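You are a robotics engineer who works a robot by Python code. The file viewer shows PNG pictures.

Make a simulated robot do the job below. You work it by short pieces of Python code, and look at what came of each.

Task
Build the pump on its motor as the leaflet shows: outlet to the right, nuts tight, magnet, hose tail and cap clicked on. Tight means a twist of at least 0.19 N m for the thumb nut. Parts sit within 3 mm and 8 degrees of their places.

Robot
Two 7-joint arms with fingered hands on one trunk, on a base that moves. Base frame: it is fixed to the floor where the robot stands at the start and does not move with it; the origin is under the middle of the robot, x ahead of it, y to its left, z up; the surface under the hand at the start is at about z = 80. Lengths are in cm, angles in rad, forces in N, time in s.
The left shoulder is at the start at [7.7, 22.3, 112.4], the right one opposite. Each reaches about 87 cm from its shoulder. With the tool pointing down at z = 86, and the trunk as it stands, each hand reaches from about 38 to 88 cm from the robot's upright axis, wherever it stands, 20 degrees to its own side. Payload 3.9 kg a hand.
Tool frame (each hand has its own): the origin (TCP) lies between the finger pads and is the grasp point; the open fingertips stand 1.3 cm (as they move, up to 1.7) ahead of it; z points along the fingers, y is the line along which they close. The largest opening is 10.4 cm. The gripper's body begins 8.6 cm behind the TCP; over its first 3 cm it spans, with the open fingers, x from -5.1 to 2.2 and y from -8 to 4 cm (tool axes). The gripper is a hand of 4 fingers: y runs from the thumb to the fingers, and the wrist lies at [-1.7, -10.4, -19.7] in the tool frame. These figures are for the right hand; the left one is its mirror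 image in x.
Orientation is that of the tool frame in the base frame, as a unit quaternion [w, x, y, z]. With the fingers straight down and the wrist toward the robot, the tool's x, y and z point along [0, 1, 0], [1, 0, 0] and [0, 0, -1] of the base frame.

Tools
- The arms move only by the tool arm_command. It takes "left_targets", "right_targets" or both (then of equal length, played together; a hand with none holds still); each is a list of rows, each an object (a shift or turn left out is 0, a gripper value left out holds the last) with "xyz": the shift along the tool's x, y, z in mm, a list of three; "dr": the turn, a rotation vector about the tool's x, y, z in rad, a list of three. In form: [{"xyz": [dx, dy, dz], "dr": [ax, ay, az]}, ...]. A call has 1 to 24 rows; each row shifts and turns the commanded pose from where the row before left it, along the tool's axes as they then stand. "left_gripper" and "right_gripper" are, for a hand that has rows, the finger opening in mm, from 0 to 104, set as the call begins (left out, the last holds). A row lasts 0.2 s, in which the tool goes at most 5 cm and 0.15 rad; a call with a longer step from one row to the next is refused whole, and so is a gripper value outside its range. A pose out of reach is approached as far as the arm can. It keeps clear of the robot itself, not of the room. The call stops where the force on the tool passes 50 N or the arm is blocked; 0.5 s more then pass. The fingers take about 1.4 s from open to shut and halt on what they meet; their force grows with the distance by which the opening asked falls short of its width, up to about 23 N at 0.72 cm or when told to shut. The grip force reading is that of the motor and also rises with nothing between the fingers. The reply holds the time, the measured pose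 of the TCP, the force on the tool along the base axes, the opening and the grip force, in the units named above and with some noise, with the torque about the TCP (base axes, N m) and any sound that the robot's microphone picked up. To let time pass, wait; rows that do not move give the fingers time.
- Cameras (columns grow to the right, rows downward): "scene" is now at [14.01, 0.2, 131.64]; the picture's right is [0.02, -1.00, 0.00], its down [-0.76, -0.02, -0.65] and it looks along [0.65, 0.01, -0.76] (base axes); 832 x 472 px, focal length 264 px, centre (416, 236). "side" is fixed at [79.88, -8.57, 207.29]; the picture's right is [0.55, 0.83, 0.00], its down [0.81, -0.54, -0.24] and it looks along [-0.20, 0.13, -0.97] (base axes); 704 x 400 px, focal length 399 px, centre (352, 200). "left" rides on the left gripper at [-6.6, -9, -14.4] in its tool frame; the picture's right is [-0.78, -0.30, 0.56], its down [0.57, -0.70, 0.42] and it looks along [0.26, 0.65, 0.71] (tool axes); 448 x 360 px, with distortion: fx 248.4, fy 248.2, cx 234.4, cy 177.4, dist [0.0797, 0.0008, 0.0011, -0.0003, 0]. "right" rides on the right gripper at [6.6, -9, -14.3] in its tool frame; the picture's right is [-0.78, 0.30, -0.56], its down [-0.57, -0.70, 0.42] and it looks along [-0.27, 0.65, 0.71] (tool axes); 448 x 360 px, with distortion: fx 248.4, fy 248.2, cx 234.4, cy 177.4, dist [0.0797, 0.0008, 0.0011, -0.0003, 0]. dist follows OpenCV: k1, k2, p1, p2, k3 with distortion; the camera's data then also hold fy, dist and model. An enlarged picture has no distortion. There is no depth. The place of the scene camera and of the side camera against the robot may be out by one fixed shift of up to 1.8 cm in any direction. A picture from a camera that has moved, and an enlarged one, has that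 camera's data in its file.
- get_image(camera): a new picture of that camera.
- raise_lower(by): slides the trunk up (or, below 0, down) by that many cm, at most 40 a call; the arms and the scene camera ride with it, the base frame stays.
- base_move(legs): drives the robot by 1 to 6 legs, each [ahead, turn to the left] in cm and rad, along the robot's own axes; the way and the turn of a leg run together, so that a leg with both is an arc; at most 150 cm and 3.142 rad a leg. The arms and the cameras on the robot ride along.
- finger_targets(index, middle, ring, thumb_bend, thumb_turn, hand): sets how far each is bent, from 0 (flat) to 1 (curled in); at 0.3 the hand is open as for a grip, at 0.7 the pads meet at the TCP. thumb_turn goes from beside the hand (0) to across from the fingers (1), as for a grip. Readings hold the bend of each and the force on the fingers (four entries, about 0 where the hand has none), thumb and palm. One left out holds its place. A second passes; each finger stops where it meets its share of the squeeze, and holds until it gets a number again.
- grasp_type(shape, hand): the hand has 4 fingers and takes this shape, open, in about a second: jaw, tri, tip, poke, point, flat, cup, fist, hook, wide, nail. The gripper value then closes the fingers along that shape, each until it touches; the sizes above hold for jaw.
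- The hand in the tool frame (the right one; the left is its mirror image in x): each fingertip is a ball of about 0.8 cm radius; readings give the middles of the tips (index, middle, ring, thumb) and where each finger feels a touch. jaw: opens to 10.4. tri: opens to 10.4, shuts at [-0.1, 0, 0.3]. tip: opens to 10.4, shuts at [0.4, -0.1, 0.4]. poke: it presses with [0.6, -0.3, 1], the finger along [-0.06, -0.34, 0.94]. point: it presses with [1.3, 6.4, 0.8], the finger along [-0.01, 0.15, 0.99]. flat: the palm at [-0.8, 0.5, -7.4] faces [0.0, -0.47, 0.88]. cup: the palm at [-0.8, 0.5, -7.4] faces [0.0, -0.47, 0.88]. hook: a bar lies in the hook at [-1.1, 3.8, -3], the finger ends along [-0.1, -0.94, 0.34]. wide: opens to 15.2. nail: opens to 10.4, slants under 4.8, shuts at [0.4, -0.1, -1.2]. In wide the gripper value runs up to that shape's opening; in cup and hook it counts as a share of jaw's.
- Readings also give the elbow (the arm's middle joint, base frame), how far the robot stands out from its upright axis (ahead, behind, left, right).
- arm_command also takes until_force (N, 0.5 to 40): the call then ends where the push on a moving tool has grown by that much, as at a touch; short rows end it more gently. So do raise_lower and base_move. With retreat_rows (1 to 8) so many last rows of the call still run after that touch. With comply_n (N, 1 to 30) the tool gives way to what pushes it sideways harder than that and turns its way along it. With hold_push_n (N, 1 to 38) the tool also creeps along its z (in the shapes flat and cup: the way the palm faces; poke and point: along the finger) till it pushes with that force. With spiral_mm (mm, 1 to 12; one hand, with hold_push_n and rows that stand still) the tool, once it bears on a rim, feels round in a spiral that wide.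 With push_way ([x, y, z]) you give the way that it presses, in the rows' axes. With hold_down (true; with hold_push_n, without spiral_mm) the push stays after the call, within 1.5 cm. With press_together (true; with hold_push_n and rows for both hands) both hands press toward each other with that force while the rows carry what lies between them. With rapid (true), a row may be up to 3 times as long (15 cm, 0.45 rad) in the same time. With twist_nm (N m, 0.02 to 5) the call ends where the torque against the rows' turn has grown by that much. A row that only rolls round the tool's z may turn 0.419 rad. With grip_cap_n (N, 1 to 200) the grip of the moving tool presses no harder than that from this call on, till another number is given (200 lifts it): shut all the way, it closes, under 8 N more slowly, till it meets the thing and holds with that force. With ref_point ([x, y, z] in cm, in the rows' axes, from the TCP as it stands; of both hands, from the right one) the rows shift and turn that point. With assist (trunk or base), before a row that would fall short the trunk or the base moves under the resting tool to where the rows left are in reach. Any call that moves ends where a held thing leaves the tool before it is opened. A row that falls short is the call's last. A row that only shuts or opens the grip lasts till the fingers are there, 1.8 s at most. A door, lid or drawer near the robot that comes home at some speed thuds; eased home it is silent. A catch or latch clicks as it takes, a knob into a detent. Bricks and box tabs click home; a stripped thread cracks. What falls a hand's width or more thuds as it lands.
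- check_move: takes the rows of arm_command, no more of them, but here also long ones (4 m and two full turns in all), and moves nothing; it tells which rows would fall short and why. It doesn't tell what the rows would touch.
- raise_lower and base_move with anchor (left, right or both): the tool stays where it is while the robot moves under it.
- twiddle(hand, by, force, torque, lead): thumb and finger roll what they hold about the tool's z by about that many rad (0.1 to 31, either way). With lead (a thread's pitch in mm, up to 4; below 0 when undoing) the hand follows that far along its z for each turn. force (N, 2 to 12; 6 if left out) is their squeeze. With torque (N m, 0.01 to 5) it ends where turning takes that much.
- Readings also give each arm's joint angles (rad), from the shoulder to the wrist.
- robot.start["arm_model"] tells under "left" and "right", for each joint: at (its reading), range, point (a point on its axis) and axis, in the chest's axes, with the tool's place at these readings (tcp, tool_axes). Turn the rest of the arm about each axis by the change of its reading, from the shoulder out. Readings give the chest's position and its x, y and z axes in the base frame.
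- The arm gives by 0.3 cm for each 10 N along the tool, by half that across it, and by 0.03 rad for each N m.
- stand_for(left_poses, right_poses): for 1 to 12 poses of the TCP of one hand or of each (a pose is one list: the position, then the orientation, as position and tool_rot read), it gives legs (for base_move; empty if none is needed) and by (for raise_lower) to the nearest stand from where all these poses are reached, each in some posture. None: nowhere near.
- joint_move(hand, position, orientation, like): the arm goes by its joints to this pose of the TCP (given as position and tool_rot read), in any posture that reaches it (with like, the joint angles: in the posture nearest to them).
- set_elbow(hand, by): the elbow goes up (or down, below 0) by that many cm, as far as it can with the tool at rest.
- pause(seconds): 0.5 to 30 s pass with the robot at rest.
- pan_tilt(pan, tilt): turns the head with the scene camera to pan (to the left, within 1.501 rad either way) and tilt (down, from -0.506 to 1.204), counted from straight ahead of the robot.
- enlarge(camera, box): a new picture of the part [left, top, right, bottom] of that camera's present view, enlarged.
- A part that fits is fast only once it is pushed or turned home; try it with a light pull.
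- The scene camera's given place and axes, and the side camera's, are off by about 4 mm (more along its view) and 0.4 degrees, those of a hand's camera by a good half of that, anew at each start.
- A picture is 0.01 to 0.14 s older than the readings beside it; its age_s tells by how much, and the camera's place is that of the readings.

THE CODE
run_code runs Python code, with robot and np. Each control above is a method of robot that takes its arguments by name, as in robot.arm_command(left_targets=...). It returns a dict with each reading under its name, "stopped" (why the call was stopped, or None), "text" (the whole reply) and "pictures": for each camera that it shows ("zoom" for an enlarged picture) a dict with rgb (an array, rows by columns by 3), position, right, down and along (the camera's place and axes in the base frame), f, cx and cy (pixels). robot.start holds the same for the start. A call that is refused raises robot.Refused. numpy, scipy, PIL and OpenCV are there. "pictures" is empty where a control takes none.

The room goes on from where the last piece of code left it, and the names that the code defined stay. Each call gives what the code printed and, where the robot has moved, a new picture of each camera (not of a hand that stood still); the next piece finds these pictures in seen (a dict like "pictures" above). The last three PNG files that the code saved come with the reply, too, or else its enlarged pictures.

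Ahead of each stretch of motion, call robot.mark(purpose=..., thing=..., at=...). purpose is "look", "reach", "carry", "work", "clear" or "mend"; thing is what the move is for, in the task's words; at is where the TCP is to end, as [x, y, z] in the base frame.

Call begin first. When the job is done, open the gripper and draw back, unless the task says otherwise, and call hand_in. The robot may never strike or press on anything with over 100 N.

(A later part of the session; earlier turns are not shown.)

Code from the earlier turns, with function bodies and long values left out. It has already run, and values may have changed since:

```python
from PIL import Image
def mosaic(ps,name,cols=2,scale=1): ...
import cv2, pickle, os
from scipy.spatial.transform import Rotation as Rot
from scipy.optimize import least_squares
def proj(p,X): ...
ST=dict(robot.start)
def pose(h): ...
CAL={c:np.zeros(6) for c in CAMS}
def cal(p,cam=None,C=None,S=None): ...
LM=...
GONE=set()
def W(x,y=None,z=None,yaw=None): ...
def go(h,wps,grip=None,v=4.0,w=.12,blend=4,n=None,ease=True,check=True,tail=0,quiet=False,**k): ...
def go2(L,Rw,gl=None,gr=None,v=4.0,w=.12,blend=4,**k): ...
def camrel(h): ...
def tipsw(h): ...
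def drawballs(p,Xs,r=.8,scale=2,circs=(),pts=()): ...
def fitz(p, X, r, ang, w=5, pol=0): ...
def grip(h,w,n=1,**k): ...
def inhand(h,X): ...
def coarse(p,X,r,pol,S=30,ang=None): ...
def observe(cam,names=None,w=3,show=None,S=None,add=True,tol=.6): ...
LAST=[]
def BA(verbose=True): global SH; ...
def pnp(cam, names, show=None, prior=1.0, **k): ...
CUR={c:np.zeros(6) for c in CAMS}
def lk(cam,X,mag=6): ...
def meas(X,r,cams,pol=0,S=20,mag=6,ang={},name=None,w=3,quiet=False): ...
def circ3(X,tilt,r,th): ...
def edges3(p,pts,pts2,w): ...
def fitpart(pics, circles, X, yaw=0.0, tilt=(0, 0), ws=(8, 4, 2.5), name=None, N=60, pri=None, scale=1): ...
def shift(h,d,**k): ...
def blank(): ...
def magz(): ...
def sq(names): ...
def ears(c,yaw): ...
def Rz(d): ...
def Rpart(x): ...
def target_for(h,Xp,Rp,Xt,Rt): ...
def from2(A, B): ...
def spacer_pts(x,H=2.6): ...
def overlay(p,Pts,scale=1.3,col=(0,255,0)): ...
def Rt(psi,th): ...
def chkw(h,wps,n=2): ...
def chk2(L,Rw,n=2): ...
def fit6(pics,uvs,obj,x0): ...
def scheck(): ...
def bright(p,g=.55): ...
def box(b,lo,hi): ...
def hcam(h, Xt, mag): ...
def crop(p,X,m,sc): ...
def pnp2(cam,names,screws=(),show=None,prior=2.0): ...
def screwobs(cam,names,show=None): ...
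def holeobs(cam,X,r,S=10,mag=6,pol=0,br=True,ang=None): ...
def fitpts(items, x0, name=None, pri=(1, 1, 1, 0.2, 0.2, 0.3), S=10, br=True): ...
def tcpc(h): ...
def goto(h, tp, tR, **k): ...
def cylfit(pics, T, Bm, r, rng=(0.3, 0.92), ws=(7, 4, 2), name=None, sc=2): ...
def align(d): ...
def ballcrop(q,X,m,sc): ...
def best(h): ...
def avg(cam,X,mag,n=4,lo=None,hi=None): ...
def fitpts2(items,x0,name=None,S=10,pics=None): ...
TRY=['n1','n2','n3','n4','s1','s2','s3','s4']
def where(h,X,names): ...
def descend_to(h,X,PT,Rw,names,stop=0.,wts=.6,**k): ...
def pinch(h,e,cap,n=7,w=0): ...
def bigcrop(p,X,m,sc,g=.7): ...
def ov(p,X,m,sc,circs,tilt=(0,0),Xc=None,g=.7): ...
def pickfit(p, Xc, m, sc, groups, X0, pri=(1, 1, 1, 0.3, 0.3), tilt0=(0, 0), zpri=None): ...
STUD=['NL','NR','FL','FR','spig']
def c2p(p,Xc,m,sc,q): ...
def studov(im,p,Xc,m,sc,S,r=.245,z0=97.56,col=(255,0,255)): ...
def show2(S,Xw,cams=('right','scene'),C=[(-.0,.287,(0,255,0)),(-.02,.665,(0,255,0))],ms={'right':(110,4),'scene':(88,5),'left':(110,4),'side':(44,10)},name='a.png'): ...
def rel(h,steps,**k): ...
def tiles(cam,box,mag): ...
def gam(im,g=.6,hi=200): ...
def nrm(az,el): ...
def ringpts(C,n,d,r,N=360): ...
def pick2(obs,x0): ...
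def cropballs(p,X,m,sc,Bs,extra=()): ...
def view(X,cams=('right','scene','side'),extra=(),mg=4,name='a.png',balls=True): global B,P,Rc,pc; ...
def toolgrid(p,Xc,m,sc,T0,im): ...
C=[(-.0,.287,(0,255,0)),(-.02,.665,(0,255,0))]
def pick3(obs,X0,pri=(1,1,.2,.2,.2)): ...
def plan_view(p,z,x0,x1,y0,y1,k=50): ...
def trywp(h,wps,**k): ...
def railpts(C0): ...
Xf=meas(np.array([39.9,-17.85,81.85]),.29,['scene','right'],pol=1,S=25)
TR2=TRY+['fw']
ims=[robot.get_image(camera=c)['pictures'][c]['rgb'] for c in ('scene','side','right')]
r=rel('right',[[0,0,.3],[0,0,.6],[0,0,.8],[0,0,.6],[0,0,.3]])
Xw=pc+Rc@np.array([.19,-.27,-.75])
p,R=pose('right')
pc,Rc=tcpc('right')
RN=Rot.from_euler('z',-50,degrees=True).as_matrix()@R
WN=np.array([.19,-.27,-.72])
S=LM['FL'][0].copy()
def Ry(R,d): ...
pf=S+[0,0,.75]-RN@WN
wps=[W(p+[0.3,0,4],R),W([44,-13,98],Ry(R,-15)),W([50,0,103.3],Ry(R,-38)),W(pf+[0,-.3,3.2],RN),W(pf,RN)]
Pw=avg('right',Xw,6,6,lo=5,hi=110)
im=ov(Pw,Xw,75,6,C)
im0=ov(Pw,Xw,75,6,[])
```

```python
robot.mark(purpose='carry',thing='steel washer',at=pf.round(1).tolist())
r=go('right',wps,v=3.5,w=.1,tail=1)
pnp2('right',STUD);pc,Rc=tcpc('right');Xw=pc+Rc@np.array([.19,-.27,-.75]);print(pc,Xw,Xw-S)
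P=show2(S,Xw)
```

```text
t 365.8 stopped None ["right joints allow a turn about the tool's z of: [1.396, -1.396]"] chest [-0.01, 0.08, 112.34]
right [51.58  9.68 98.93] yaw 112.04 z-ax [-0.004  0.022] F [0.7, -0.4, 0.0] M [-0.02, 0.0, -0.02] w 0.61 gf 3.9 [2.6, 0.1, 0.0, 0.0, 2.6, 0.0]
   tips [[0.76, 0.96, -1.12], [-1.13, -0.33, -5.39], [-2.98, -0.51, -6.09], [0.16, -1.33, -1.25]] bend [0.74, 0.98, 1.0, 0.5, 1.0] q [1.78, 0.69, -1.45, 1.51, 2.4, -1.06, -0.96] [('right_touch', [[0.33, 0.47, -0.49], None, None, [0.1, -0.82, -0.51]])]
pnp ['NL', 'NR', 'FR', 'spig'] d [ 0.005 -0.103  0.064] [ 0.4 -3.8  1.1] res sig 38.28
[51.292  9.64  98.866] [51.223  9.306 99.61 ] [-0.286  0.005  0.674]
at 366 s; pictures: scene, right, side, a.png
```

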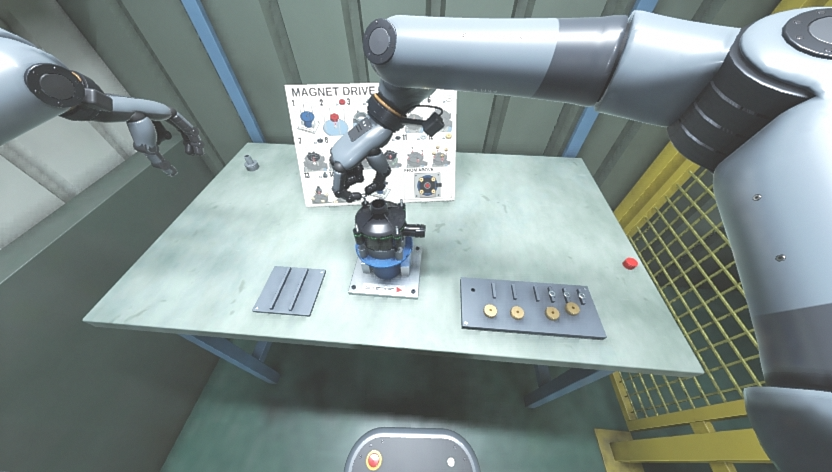

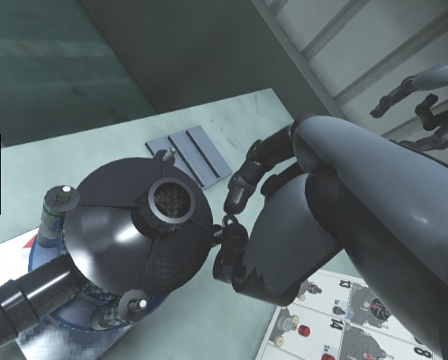

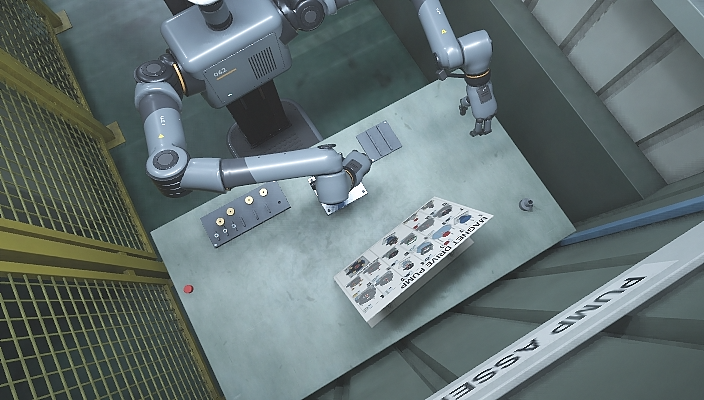

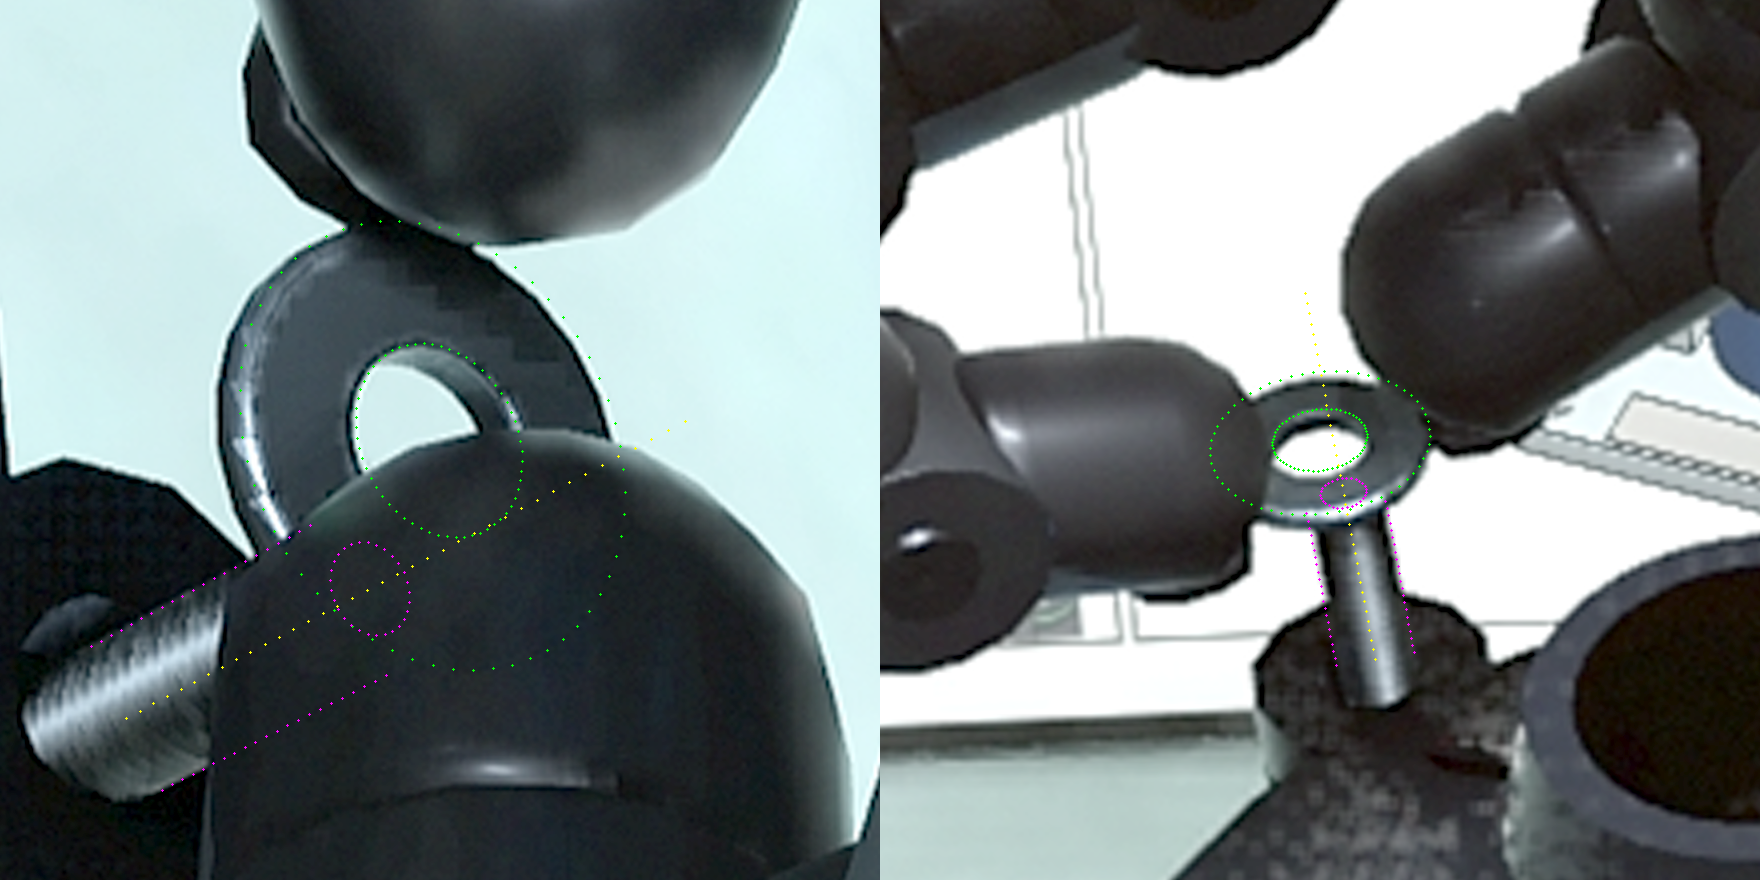

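```python
from scipy.ndimage import map_coordinates, gaussian_filter
from scipy.spatial import ConvexHull
def gimg(cam,X,n=5):
    ps=[lk(cam,X,6) for i in range(n)];q=dict(ps[0]);a=np.mean([p['rgb'].astype(float) for p in ps],0)
    q['g']=gaussian_filter(a.mean(2),.7);q['raw']=a
    q['rgb']=(255*np.clip((a-5)/(190-5),0,1)**.6).astype(np.uint8);return q
def wsil(p,X,tl=(0,0),RO=.665,RI=.287,T=.15,n=72):
    # silhouette points (3D) of a washer whose top centre is X: outer and hole
    Rt=Rot.from_rotvec([tl[0],tl[1],0]).as_matrix();th=np.linspace(0,2*np.pi,n,endpoint=False);e=np.c_[np.cos(th),np.sin(th),0*th]
    d=Rt.T@(p['position']-X);near=(e@d)>0
    zo=np.where(near,-T+.025,-.025);zi=np.where(near,-.005,-T+.005)
    O=X+(RO*e+np.c_[0*th,0*th,zo])@Rt.T;I=X+(RI*e+np.c_[0*th,0*th,zi])@Rt.T
    a=(e@d)/np.linalg.norm(d[:2])
    def nrm(Q,r):
        t=np.c_[-np.sin(th),np.cos(th),0*th]@Rt.T;uv=proj(p,Q);tt=proj(p,Q+.01*t)-uv;nn=np.c_[tt[:,1],-tt[:,0]];nn/=np.linalg.norm(nn,axis=1)[:,None]
        nn*=np.sign(np.sum(nn*(proj(p,Q+.01*e@Rt.T)-uv),1))[:,None];return uv,nn
    k=T*np.linalg.norm(d[:2])/abs(d[2])/2/RI
    return nrm(O,RO),nrm(I,RI),np.abs(a)>k+.05
def edges(g,uv,nn,w,pol=0):
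    s=np.arange(-w,w+.01,.25);Q=uv[:,None]+s[None,:,None]*nn[:,None];v=map_coordinates(g,[Q[...,1],Q[...,0]],order=1,mode='nearest')
    d=np.gradient(v,.25,axis=1);d=np.abs(d) if pol==0 else d*pol;d=gaussian_filter(d,(0,1.5));k=d.argmax(1);ok=(k>1)&(k<len(s)-2)
    return uv+s[k][:,None]*nn,d.max(1),ok
def wfit(Ps,X0,tl0=(0,0),ws=(8,4,2.5),pol=1,thr=8,tp=.12,zp=.3):
    x=np.r_[X0,tl0]
    for w in ws:
        ob=[]
        for p in Ps:
            (uo,no),(ui,ni),vi=wsil(p,x[:3],x[3:]);eo,so,ko=edges(p['g'],uo,no,w,pol);ei,si,ki=edges(p['g'],ui,ni,w,-pol)
            ob.append((p,eo,ko&(so>thr),ei,ki&vi&(si>thr)))
        def f(y):
            e=[]
            for j,(p,eo,ko,ei,ki) in enumerate(ob):
                (uo,no),(ui,ni),vi=wsil(p,y[:3],y[3:5]);b=y[5+j]
                e+=[(np.sum((eo-uo)*no,1)[ko]+b)/.5,(np.sum((ei-ui)*ni,1)[ki]-b)/.5]
            return np.r_[np.concatenate(e),(y[:3]-X0)/zp,(y[3:5]-tl0)/tp,y[5:]/.5]
        s=least_squares(f,np.r_[x,np.zeros(len(Ps))],loss='cauchy',f_scale=1.2);x=s.x[:5]
    print('washer',x[:3],'tilt',np.degrees(x[3:]).round(1),'bias',s.x[5:].round(2),'n',[(int(o[2].sum()),int(o[4].sum())) for o in ob],'med',np.median(np.abs(s.fun)).round(2))
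    return x,ob
def sfit(p,S,z0,z1,ws=(5,2.5),r=.24,pol=0):
    # sideways offset of the stud's axis as this camera sees it
    d=S-p['position'];n=np.array([-d[1],d[0],0]);n/=np.linalg.norm(n);zs=np.arange(z0,z1,.03);o=0;hr=r
    for w in ws:
        res=[];pts=[]
        for sg in(-1,1):
            Q=np.c_[S[0]+0*zs,S[1]+0*zs,zs]+(o+sg*hr)*n;uv=proj(p,Q);t=proj(p,Q+[0,0,.01])-uv;t/=np.linalg.norm(t,axis=1)[:,None];m=(proj(p,Q+.01*sg*n)-uv)*100
            m-=t*np.sum(m*t,1)[:,None];sc=np.linalg.norm(m,axis=1);m/=sc[:,None]
            e,s,k=edges(p['g'],uv,m,w,pol);v=(np.sum((e-uv)*m,1)/sc)[k];res.append(o+sg*(hr+np.median(v)));pts.append(e[k])
        o=np.mean(res);hr=(res[1]-res[0])/2
    print('stud off %.3f half width %.3f'%(o,hr));return n,o,np.concatenate(pts)
def drawfit(Ps,x,ob,sp,ms=((110,4),(88,5)),name='a.png'):
    ims=[]
    for p,o,q,(m,sc) in zip(Ps,ob,sp,ms):
        c=proj(p,x[:3])[0];im=cv2.resize(cv2.getRectSubPix(p['rgb'],(2*m,2*m),(float(c[0]),float(c[1]))),None,fx=sc,fy=sc,interpolation=cv2.INTER_CUBIC)
        T=lambda U:[(int(round(a)),int(round(b))) for a,b in (np.array(U).reshape(-1,2)-c+m)*sc-.5]
        (uo,no),(ui,ni),vi=wsil(p,x[:3],x[3:])
        for a in T(uo)+T(ui[vi]): cv2.circle(im,a,2,(0,255,0),-1)
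        for a in T(o[1][o[2]])+T(o[3][o[4]])+T(q): cv2.circle(im,a,1,(255,0,0),-1)
        ims.append(im)
    mosaic(ims,name,len(ims))
def align(S,Xw,zr=((98.0,98.5),(98.0,98.55)),cams=('right','scene'),pol=1,spol=(0,1),**k):
    Ps=[gimg(c,Xw) for c in cams];x,ob=wfit(Ps,Xw,pol=pol,**k);A=[];b=[];sp=[]
    for p,z,q in zip(Ps,zr,spol):
        n,o,pts=sfit(p,S,*z,pol=q);A.append(n[:2]);b.append(o);sp.append(pts)
    Sx=S[:2]+np.linalg.solve(A,b);e=x[:2]-Sx;print('stud at',Sx,'washer - stud',e,'per view',np.array(A)@e,'bottom over tip %.3f'%(x[2]-.15-S[2]))
    drawfit(Ps,x,ob,sp);return x,e
pnp2('right',['NR','FR','spig']);pnp2('scene',['NL','NR','FR','spig','n1','n3'])
pc,Rc=tcpc('right');Xw=pc+Rc@np.array([.19,-.27,-.75]);print(Xw)
x,e=align(S,Xw,zr=((97.7,98.1),(98.0,98.55)))
print(Rc.T@(x[:3]-pc))
```

```text
pnp ['NR', 'FR', 'spig'] d [-0.022 -0.094  0.036] [ 1.2 -1.2  1.1] res sig 38.58
pnp ['NL', 'NR', 'spig', 'n1', 'n3'] d [-0.001  0.036 -0.006] [0.8 0.1 0.2] res sig 11.66
[51.229  9.299 99.639]
washer [51.225  9.305 99.61 ] tilt [-0.9 -0.6] bias [-0.21  0.06] n [(37, 30), (37, 56)] med 0.55
stud off -0.022 half width 0.218
stud off -0.004 half width 0.236
stud at [51.532  9.303] washer - stud [-0.307  0.003] per view [0.299 0.083] bottom over tip 0.524
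[ 0.191 -0.263 -0.721]
at 366 s; pictures: a.png
```

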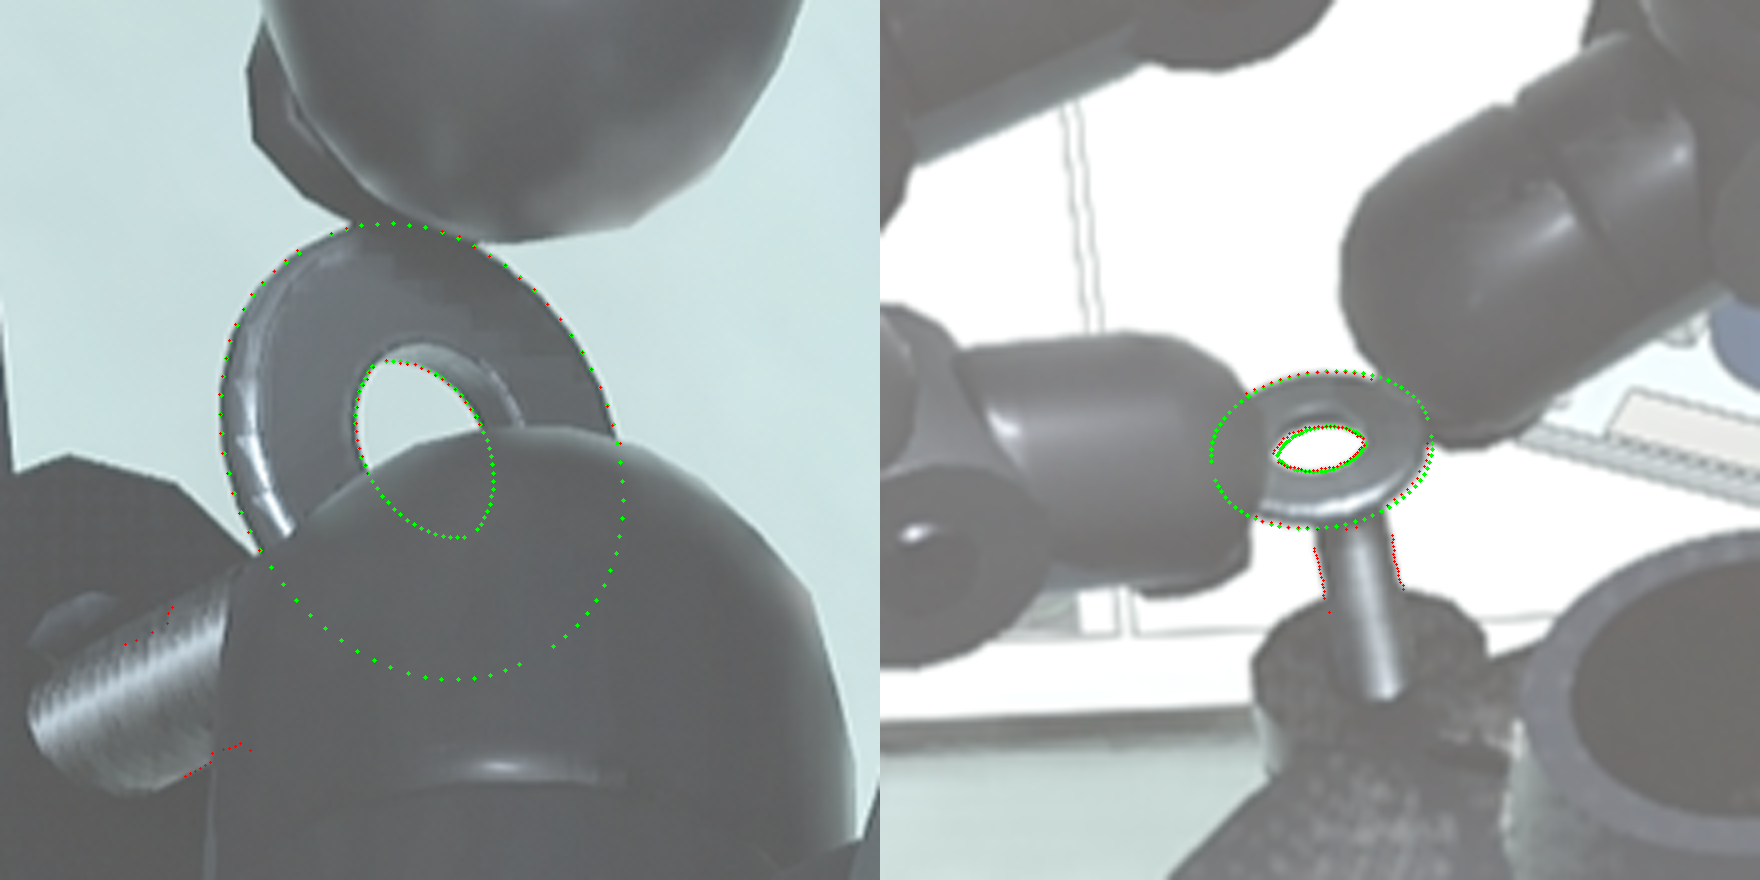

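```python
WN=np.array([.191,-.263,-.721])
p0=pose('right')[0]
r=rel('right',[[.2,0,-.12],[.095,0,-.16],[0,0,-.06],[0,0,0]])
pnp2('right',STUD);print([(o['n'],(proj(cal(o['p'],'right',CAL['right']+CUR['right']),LM[o['n']][0])[0]-o['uv']).round(1)) for o in LAST])
pc,Rc=tcpc('right');Xw=pc+Rc@WN;print(Xw,pose('right')[0]-p0)
x,e=align(S,Xw,zr=((97.7,98.1),(98.0,98.3)))
print(Rc.T@(x[:3]-pc))
P=show2(S,x[:3],name='b.png')
```

```text
t 366.7 stopped None ["right joints allow a turn about the tool's z of: [1.396, -1.222]"] chest [-0.01, 0.07, 112.34]
right [51.93  9.76 98.77] yaw 112.26 z-ax [-0.004  0.02 ] F [0.2, 0.3, 0.2] M [0.03, 0.01, 0.0] w 0.61 gf 3.1 [2.7, 0.1, 0.0, 0.0, 2.6, 0.0]
   tips [[0.76, 0.96, -1.12], [-1.13, -0.33, -5.39], [-2.97, -0.57, -5.98], [-0.01, -1.34, -1.32]] bend [0.74, 0.98, 0.99, 0.5, 1.0] q [1.77, 0.68, -1.45, 1.49, 2.4, -1.06, -0.96] [('right_touch', [[0.29, 0.4, -0.6], None, None, [0.17, -0.75, -0.48]])]
pnp ['NL', 'NR', 'FR', 'spig'] d [-0.01  -0.095 -0.006] [-0.3 -3.3  2.8] res sig 37.41
[('NL', array([-0.1,  0.2])), ('NR', array([-0.6, -0.3])), ('FR', array([-0. , -0.6])), ('spig', array([ 8.7, 11.2]))]
[51.55   9.358 99.269] [ 0.35  0.08 -0.16]
washer [51.555  9.35  99.307] tilt [-2.1 -1. ] bias [-0.22 -0.04] n [(34, 27), (36, 56)] med 0.68
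stud off -0.011 half width 0.223
stud off 0.004 half width 0.244
stud at [51.521  9.308] washer - stud [0.034 0.042] per view [-0.025  0.032] bottom over tip 0.221
[ 0.19  -0.271 -0.759]
at 367 s; pictures: scene, right, side, a.png, b.png
```

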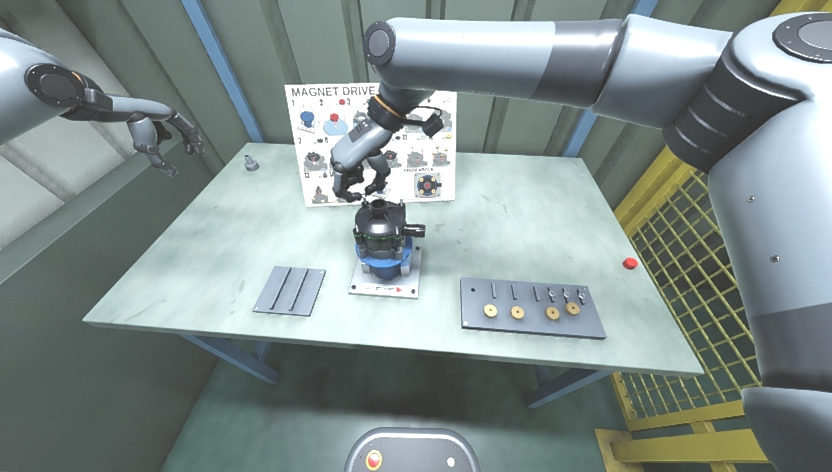

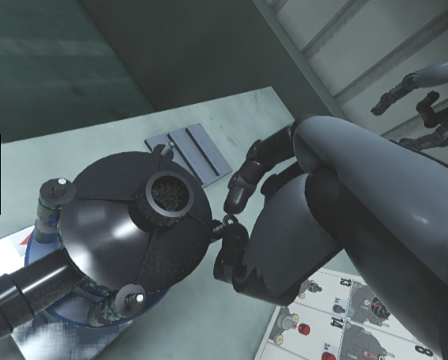

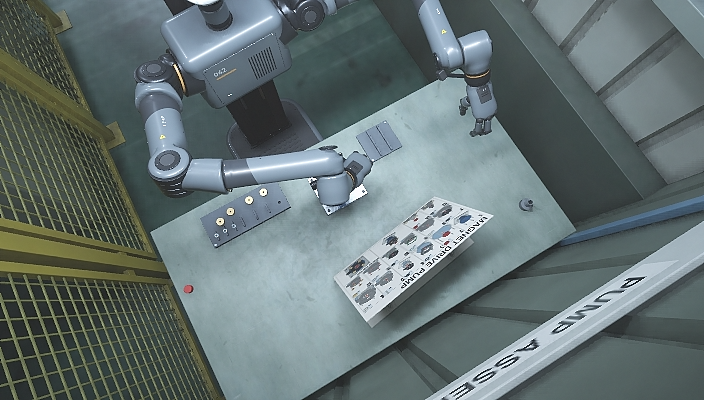

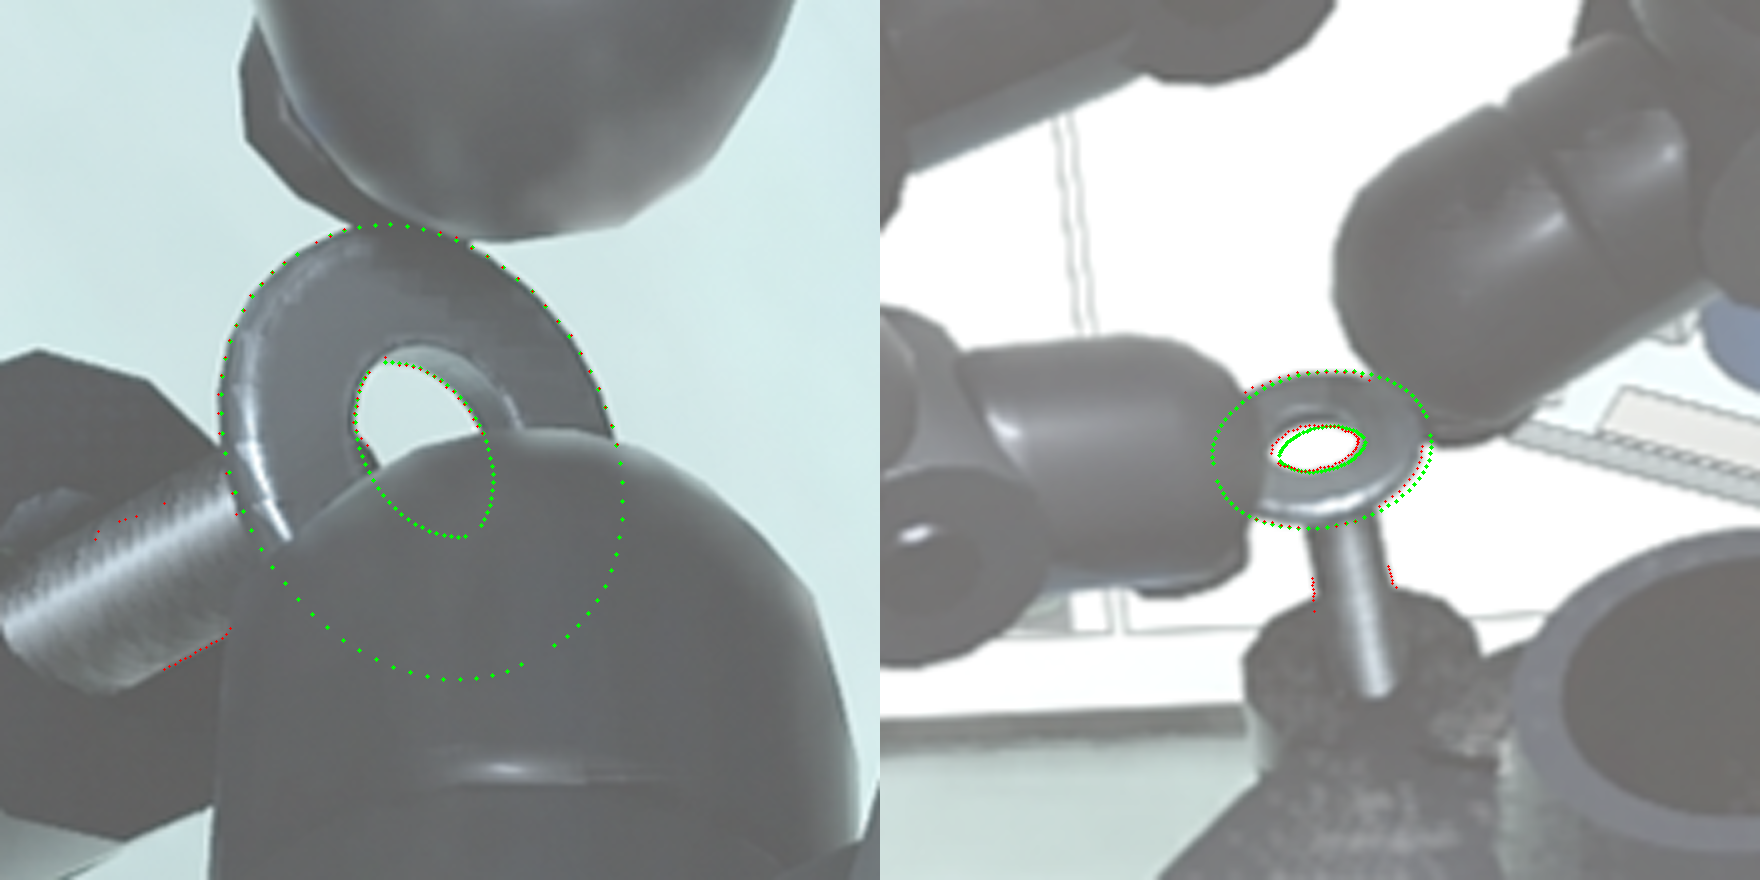

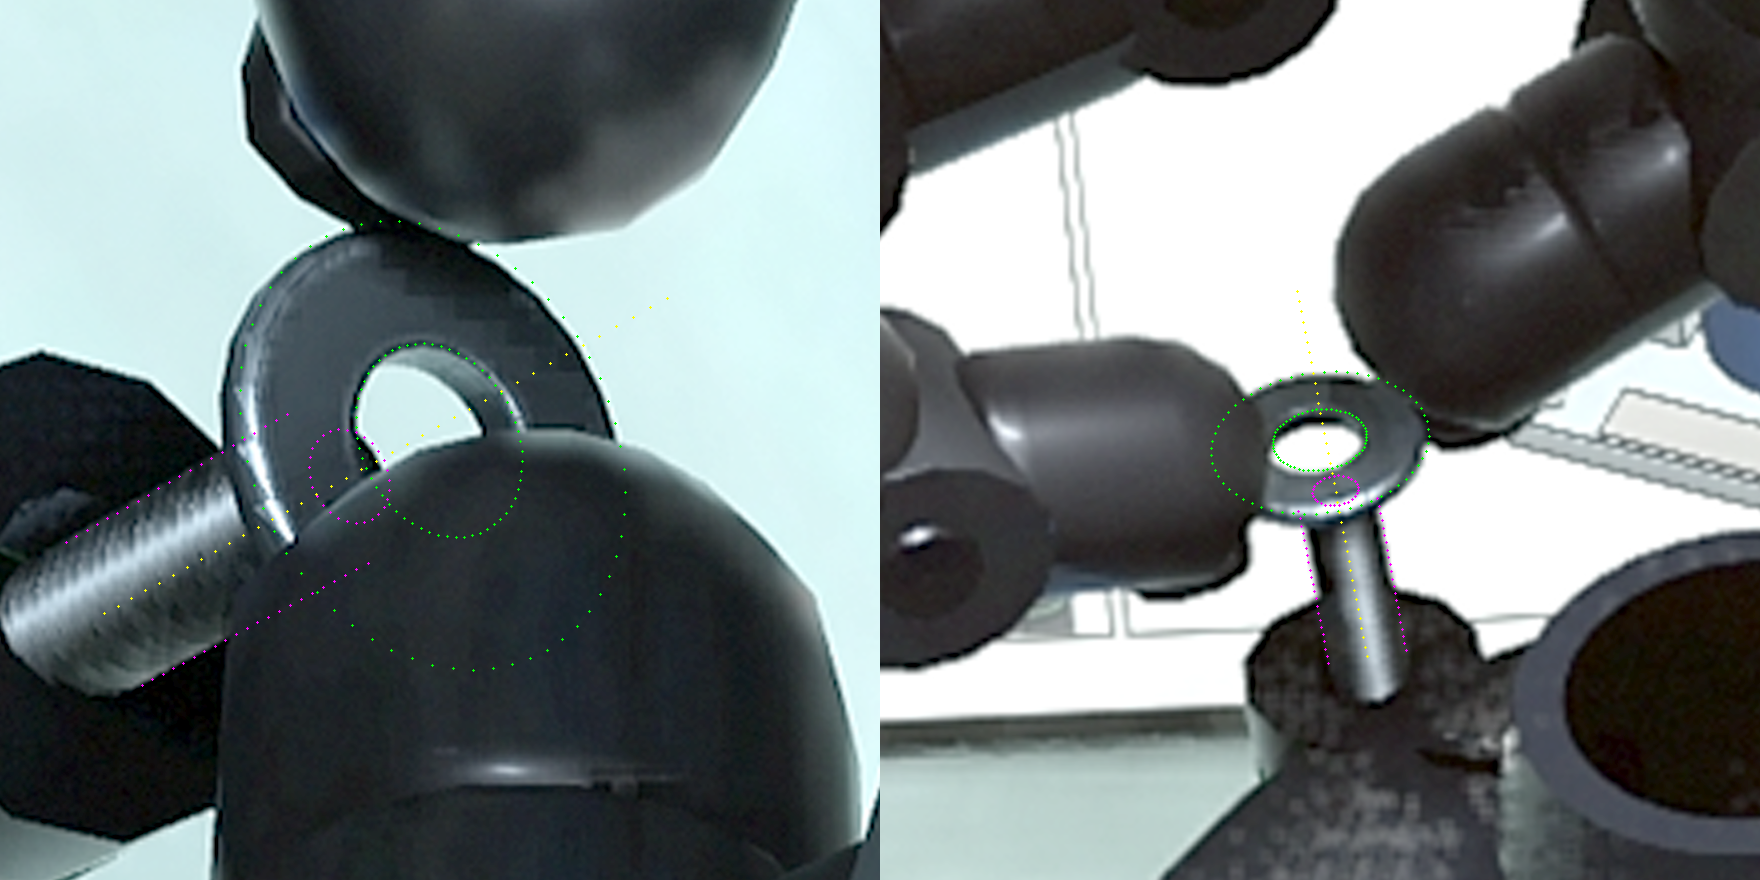

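```python
def align(S,Xw,zr=((97.7,98.2),(98.15,98.45)),cams=('right','scene'),pol=1,spol=(0,1),usefit=(.5,1),**k):
    Ps=[gimg(c,Xw) for c in cams];x,ob=wfit(Ps,Xw,pol=pol,**k);A=[];b=[];sp=[];obs=[];xs=[]
    for p,z,q,uf in zip(Ps,zr,spol,usefit):
        x1,o1=wfit([p],x[:3],x[3:],ws=(3,2.5),pol=pol,tp=.02,zp=.05);obs.append(o1[0]);xs.append(x1)
        n,o,pts=sfit(p,S,*z,pol=q);A.append(n[:2]);b.append(n@(x1[:3]-S)-uf*o);sp.append(pts)
    e=np.linalg.solve(A,b);print('== washer - stud',e,'per view',np.round(b,3),'bottom over tip %.3f'%(x[2]-.15-S[2]))
    ims=[]
    for p,o,q,x1,(m,sc) in zip(Ps,obs,sp,xs,((110,4),(55,8))):
        c=proj(p,x1[:3])[0];im=cv2.resize(cv2.getRectSubPix(p['rgb'],(2*m+1,2*m+1),(float(c[0]),float(c[1]))),None,fx=sc,fy=sc,interpolation=cv2.INTER_CUBIC)[:880,:880].copy()
        T=lambda U:[(int(round(a)),int(round(b))) for a,b in (np.array(U).reshape(-1,2)-c+m+.5)*sc-.5]
        (uo,no),(ui,ni),vi=wsil(p,x1[:3],x1[3:])
        for a in T(uo)+T(ui[vi]): cv2.circle(im,a,2,(0,255,0),-1)
        for a in T(o[1][o[2]])+T(o[3][o[4]])+T(q): cv2.circle(im,a,1,(255,0,0),-1)
        d=S-p['position'];n=np.array([-d[1],d[0],0]);n/=np.linalg.norm(n);zs=np.arange(97.56,S[2]-.08,.06)
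        for sg in(-1,1):
            for a in T(proj(p,np.c_[S[0]+0*zs,S[1]+0*zs,zs]+sg*.24*n)): cv2.circle(im,a,1,(255,0,255),-1)
        zs=np.arange(97.56,S[2]+1.2,.08)
        for a in T(proj(p,np.c_[S[0]+0*zs,S[1]+0*zs,zs])): cv2.circle(im,a,1,(255,255,0),-1)
        cv2.drawMarker(im,T(c)[0],(0,120,255),cv2.MARKER_CROSS,10,1);ims.append(im)
    mosaic(ims,'a.png',2);return x,e
pnp2('right',['NL','NR','FR']);pc,Rc=tcpc('right');Xw=pc+Rc@WN;print(Xw)
x,e=align(S,Xw)
```

```text
pnp ['NL', 'NR', 'FR'] d [-0.052 -0.133 -0.021] [-1.8 -0.7  0.5] res sig 1.52
[51.546  9.355 99.294]
washer [51.553  9.369 99.313] tilt [-2.8 -1.5] bias [-0.28 -0.1 ] n [(31, 28), (36, 56)] med 0.72
washer [51.554  9.356 99.311] tilt [-1.1 -0.8] bias [-0.2] n [(34, 26)] med 0.25
stud off -0.021 half width 0.213
washer [51.556  9.399 99.317] tilt [ 0.1 -0.2] bias [0.06] n [(37, 54)] med 0.21
stud off 0.002 half width 0.238
== washer - stud [0.043 0.095] per view [-0.023  0.081] bottom over tip 0.227
at 367 s; pictures: a.png
```

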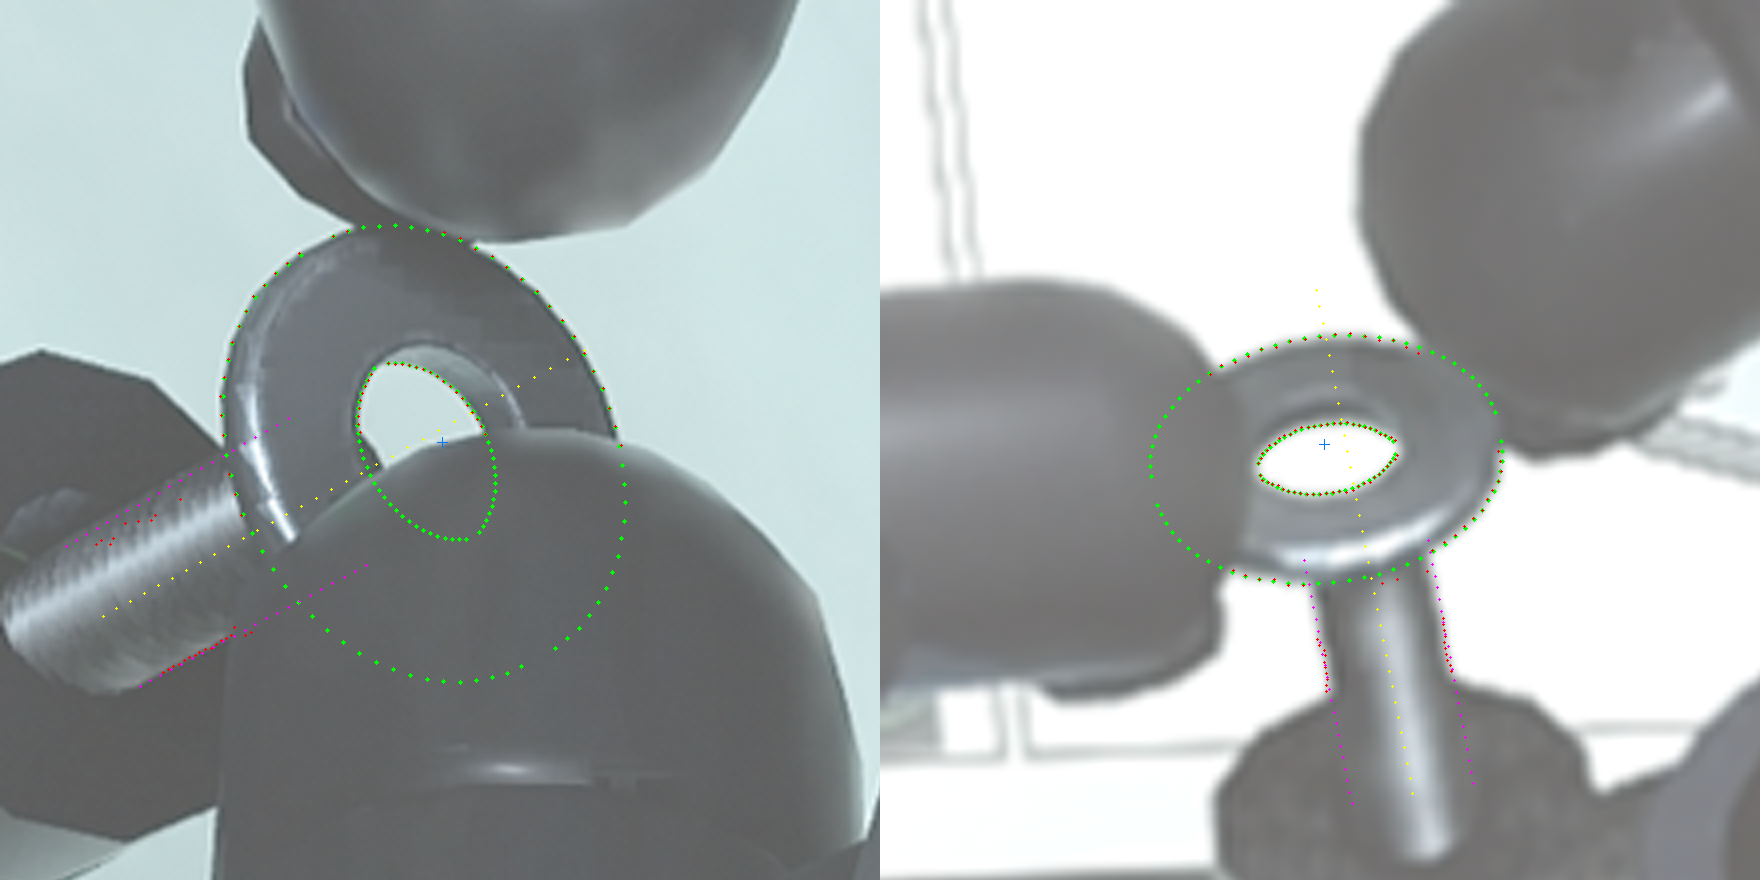

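```python
def step(d,n=2,**k):
    p0=pose('right')[0];r=rel('right',[np.array(d)/n]*n+[[0,0,0]],quiet=True,**k);print('t',r['clock'],r['stopped'],'moved',pose('right')[0]-p0,'F',ST['right_wrist_force'],'w',ST['right_grip_width'],ST['right_finger forces'],r.get('right_touch'));return r
step([-.055,-.097,-.09])
pnp2('right',['NL','NR','FR']);pc,Rc=tcpc('right');Xw=pc+Rc@WN;print(Xw)
x,e=align(S,Xw,usefit=(0,1))
```

```text
t 367.4 None moved [-0.08 -0.21 -0.3 ] F [-1.0, 0.0, 0.3] w 0.61 [2.8, 0.1, 0.1, 0.0, 2.6, 0.0] [[0.33, 0.53, -0.5], None, None, [0.17, -0.79, -0.48]]
pnp ['NL', 'NR', 'FR'] d [-0.003 -0.083 -0.035] [-1.2 -1.5 -0.8] res sig 1.56
[51.583  9.19  99.17 ]
washer [51.595  9.223 99.188] tilt [-4.6 -1.9] bias [-0.51  0.02] n [(26, 17), (36, 45)] med 0.62
washer [51.59   9.2   99.175] tilt [-0.9 -1.2] bias [-0.14] n [(29, 17)] med 0.25
stud off -0.021 half width 0.213
washer [51.602  9.233 99.193] tilt [-0.3 -0.6] bias [0.05] n [(35, 49)] med 0.27
stud off 0.000 half width 0.240
== washer - stud [ 0.088 -0.069] per view [-0.1  -0.09] bottom over tip 0.101
at 367 s; pictures: scene, side, a.png
```

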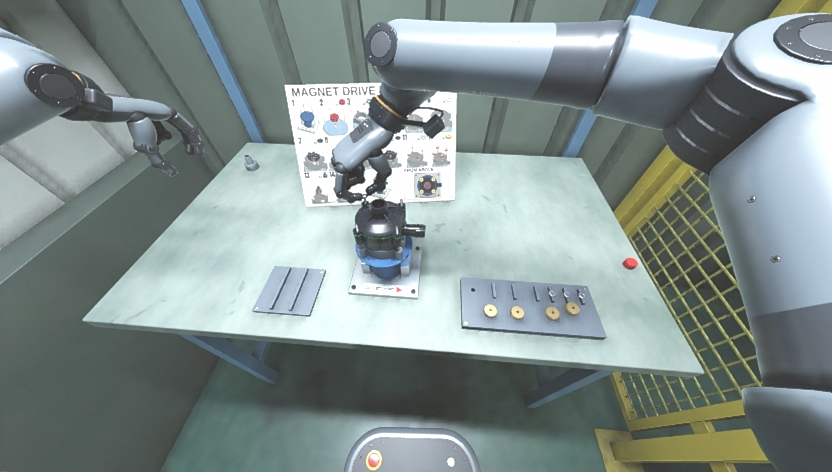

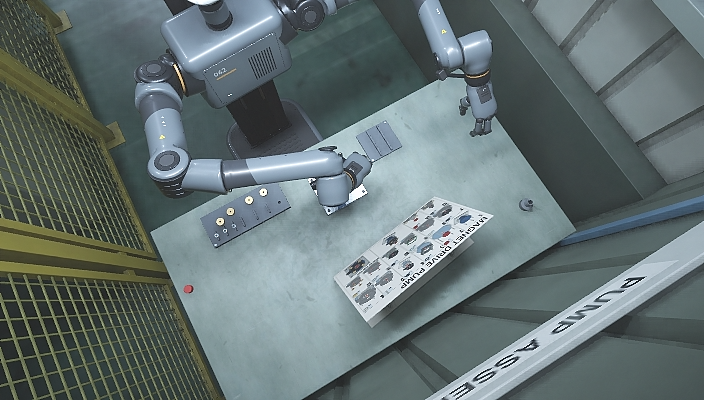

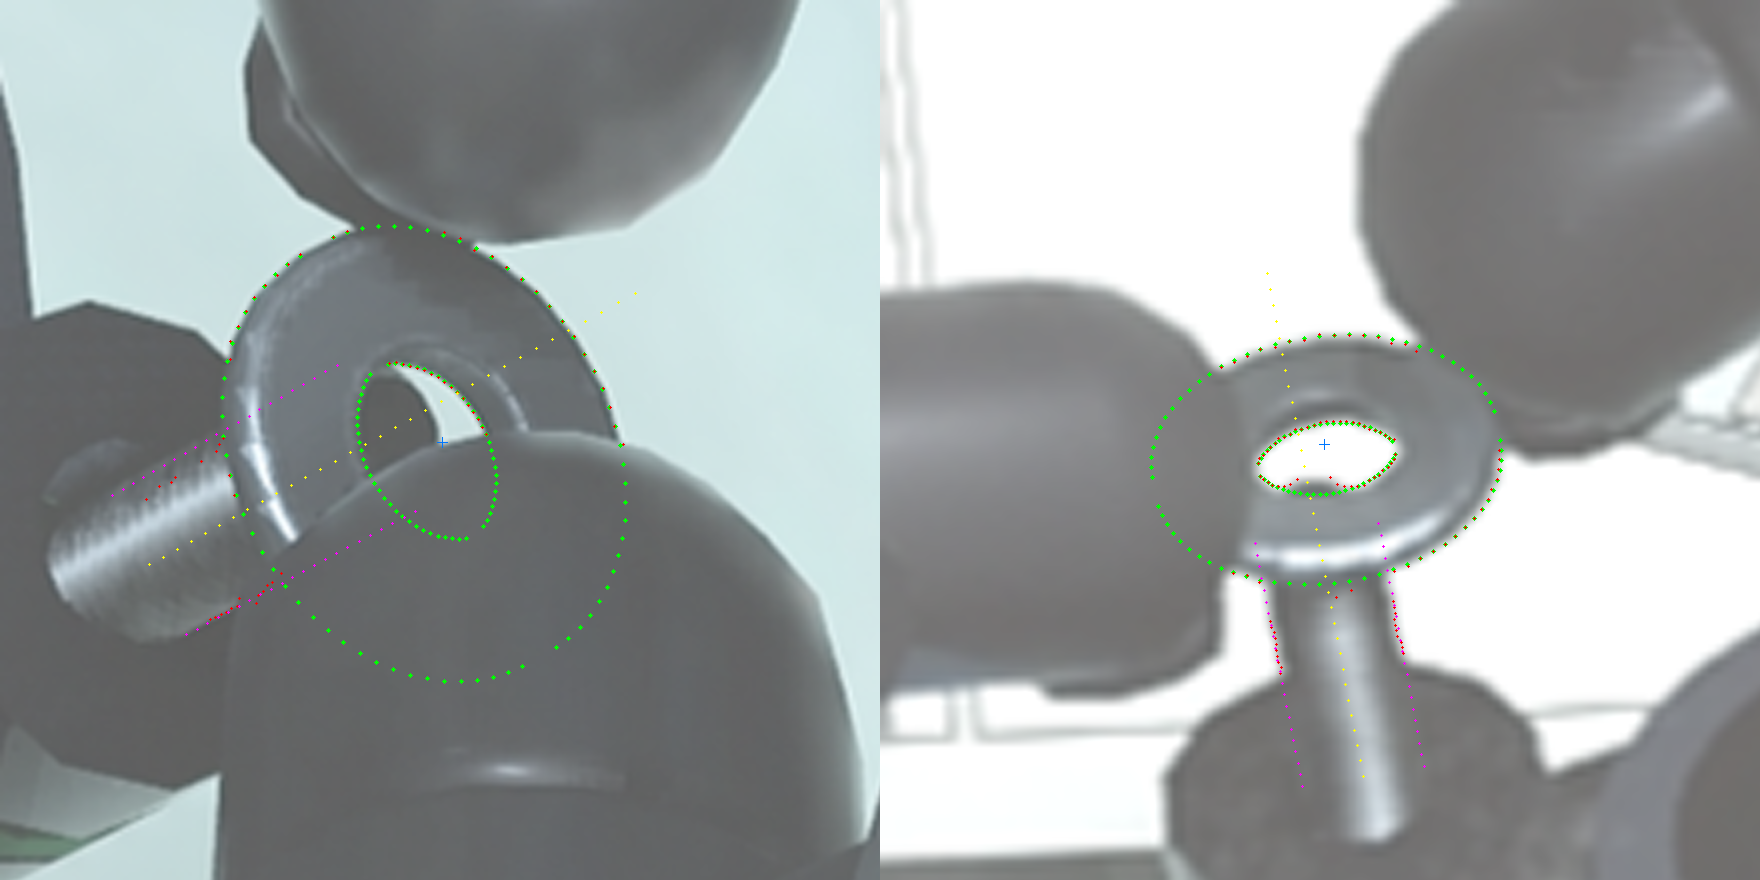

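```python
step([-.05,.055,0],n=1)
pnp2('right',['NL','NR','FR']);pc,Rc=tcpc('right');Xw=pc+Rc@WN;print(Xw)
x,e=align(S,Xw,usefit=(0,1))
```

```text
t 368.0 None moved [-0.06  0.15  0.01] F [0.0, 0.2, 0.5] w 0.61 [2.7, 0.0, 0.0, 0.0, 2.7, 0.0] [[0.26, 0.47, -0.51], None, None, [0.14, -0.81, -0.51]]
pnp ['NL', 'NR', 'FR'] d [-0.085 -0.111 -0.029] [-0.9 -0.1  0.3] res sig 1.04
[51.447  9.214 99.126]
washer [51.455  9.258 99.13 ] tilt [-4.4 -3.4] bias [-0.39  0.27] n [(25, 23), (36, 39)] med 0.71
washer [51.457  9.233 99.124] tilt [-1.2 -1. ] bias [-0.21] n [(28, 22)] med 0.33
stud off -0.014 half width 0.199
washer [51.473  9.265 99.143] tilt [-0.5 -0.6] bias [0.1] n [(34, 38)] med 0.25
stud off 0.004 half width 0.236
== washer - stud [-0.046 -0.042] per view [ 0.036 -0.028] bottom over tip 0.043
at 368 s; pictures: scene, side, a.png
```

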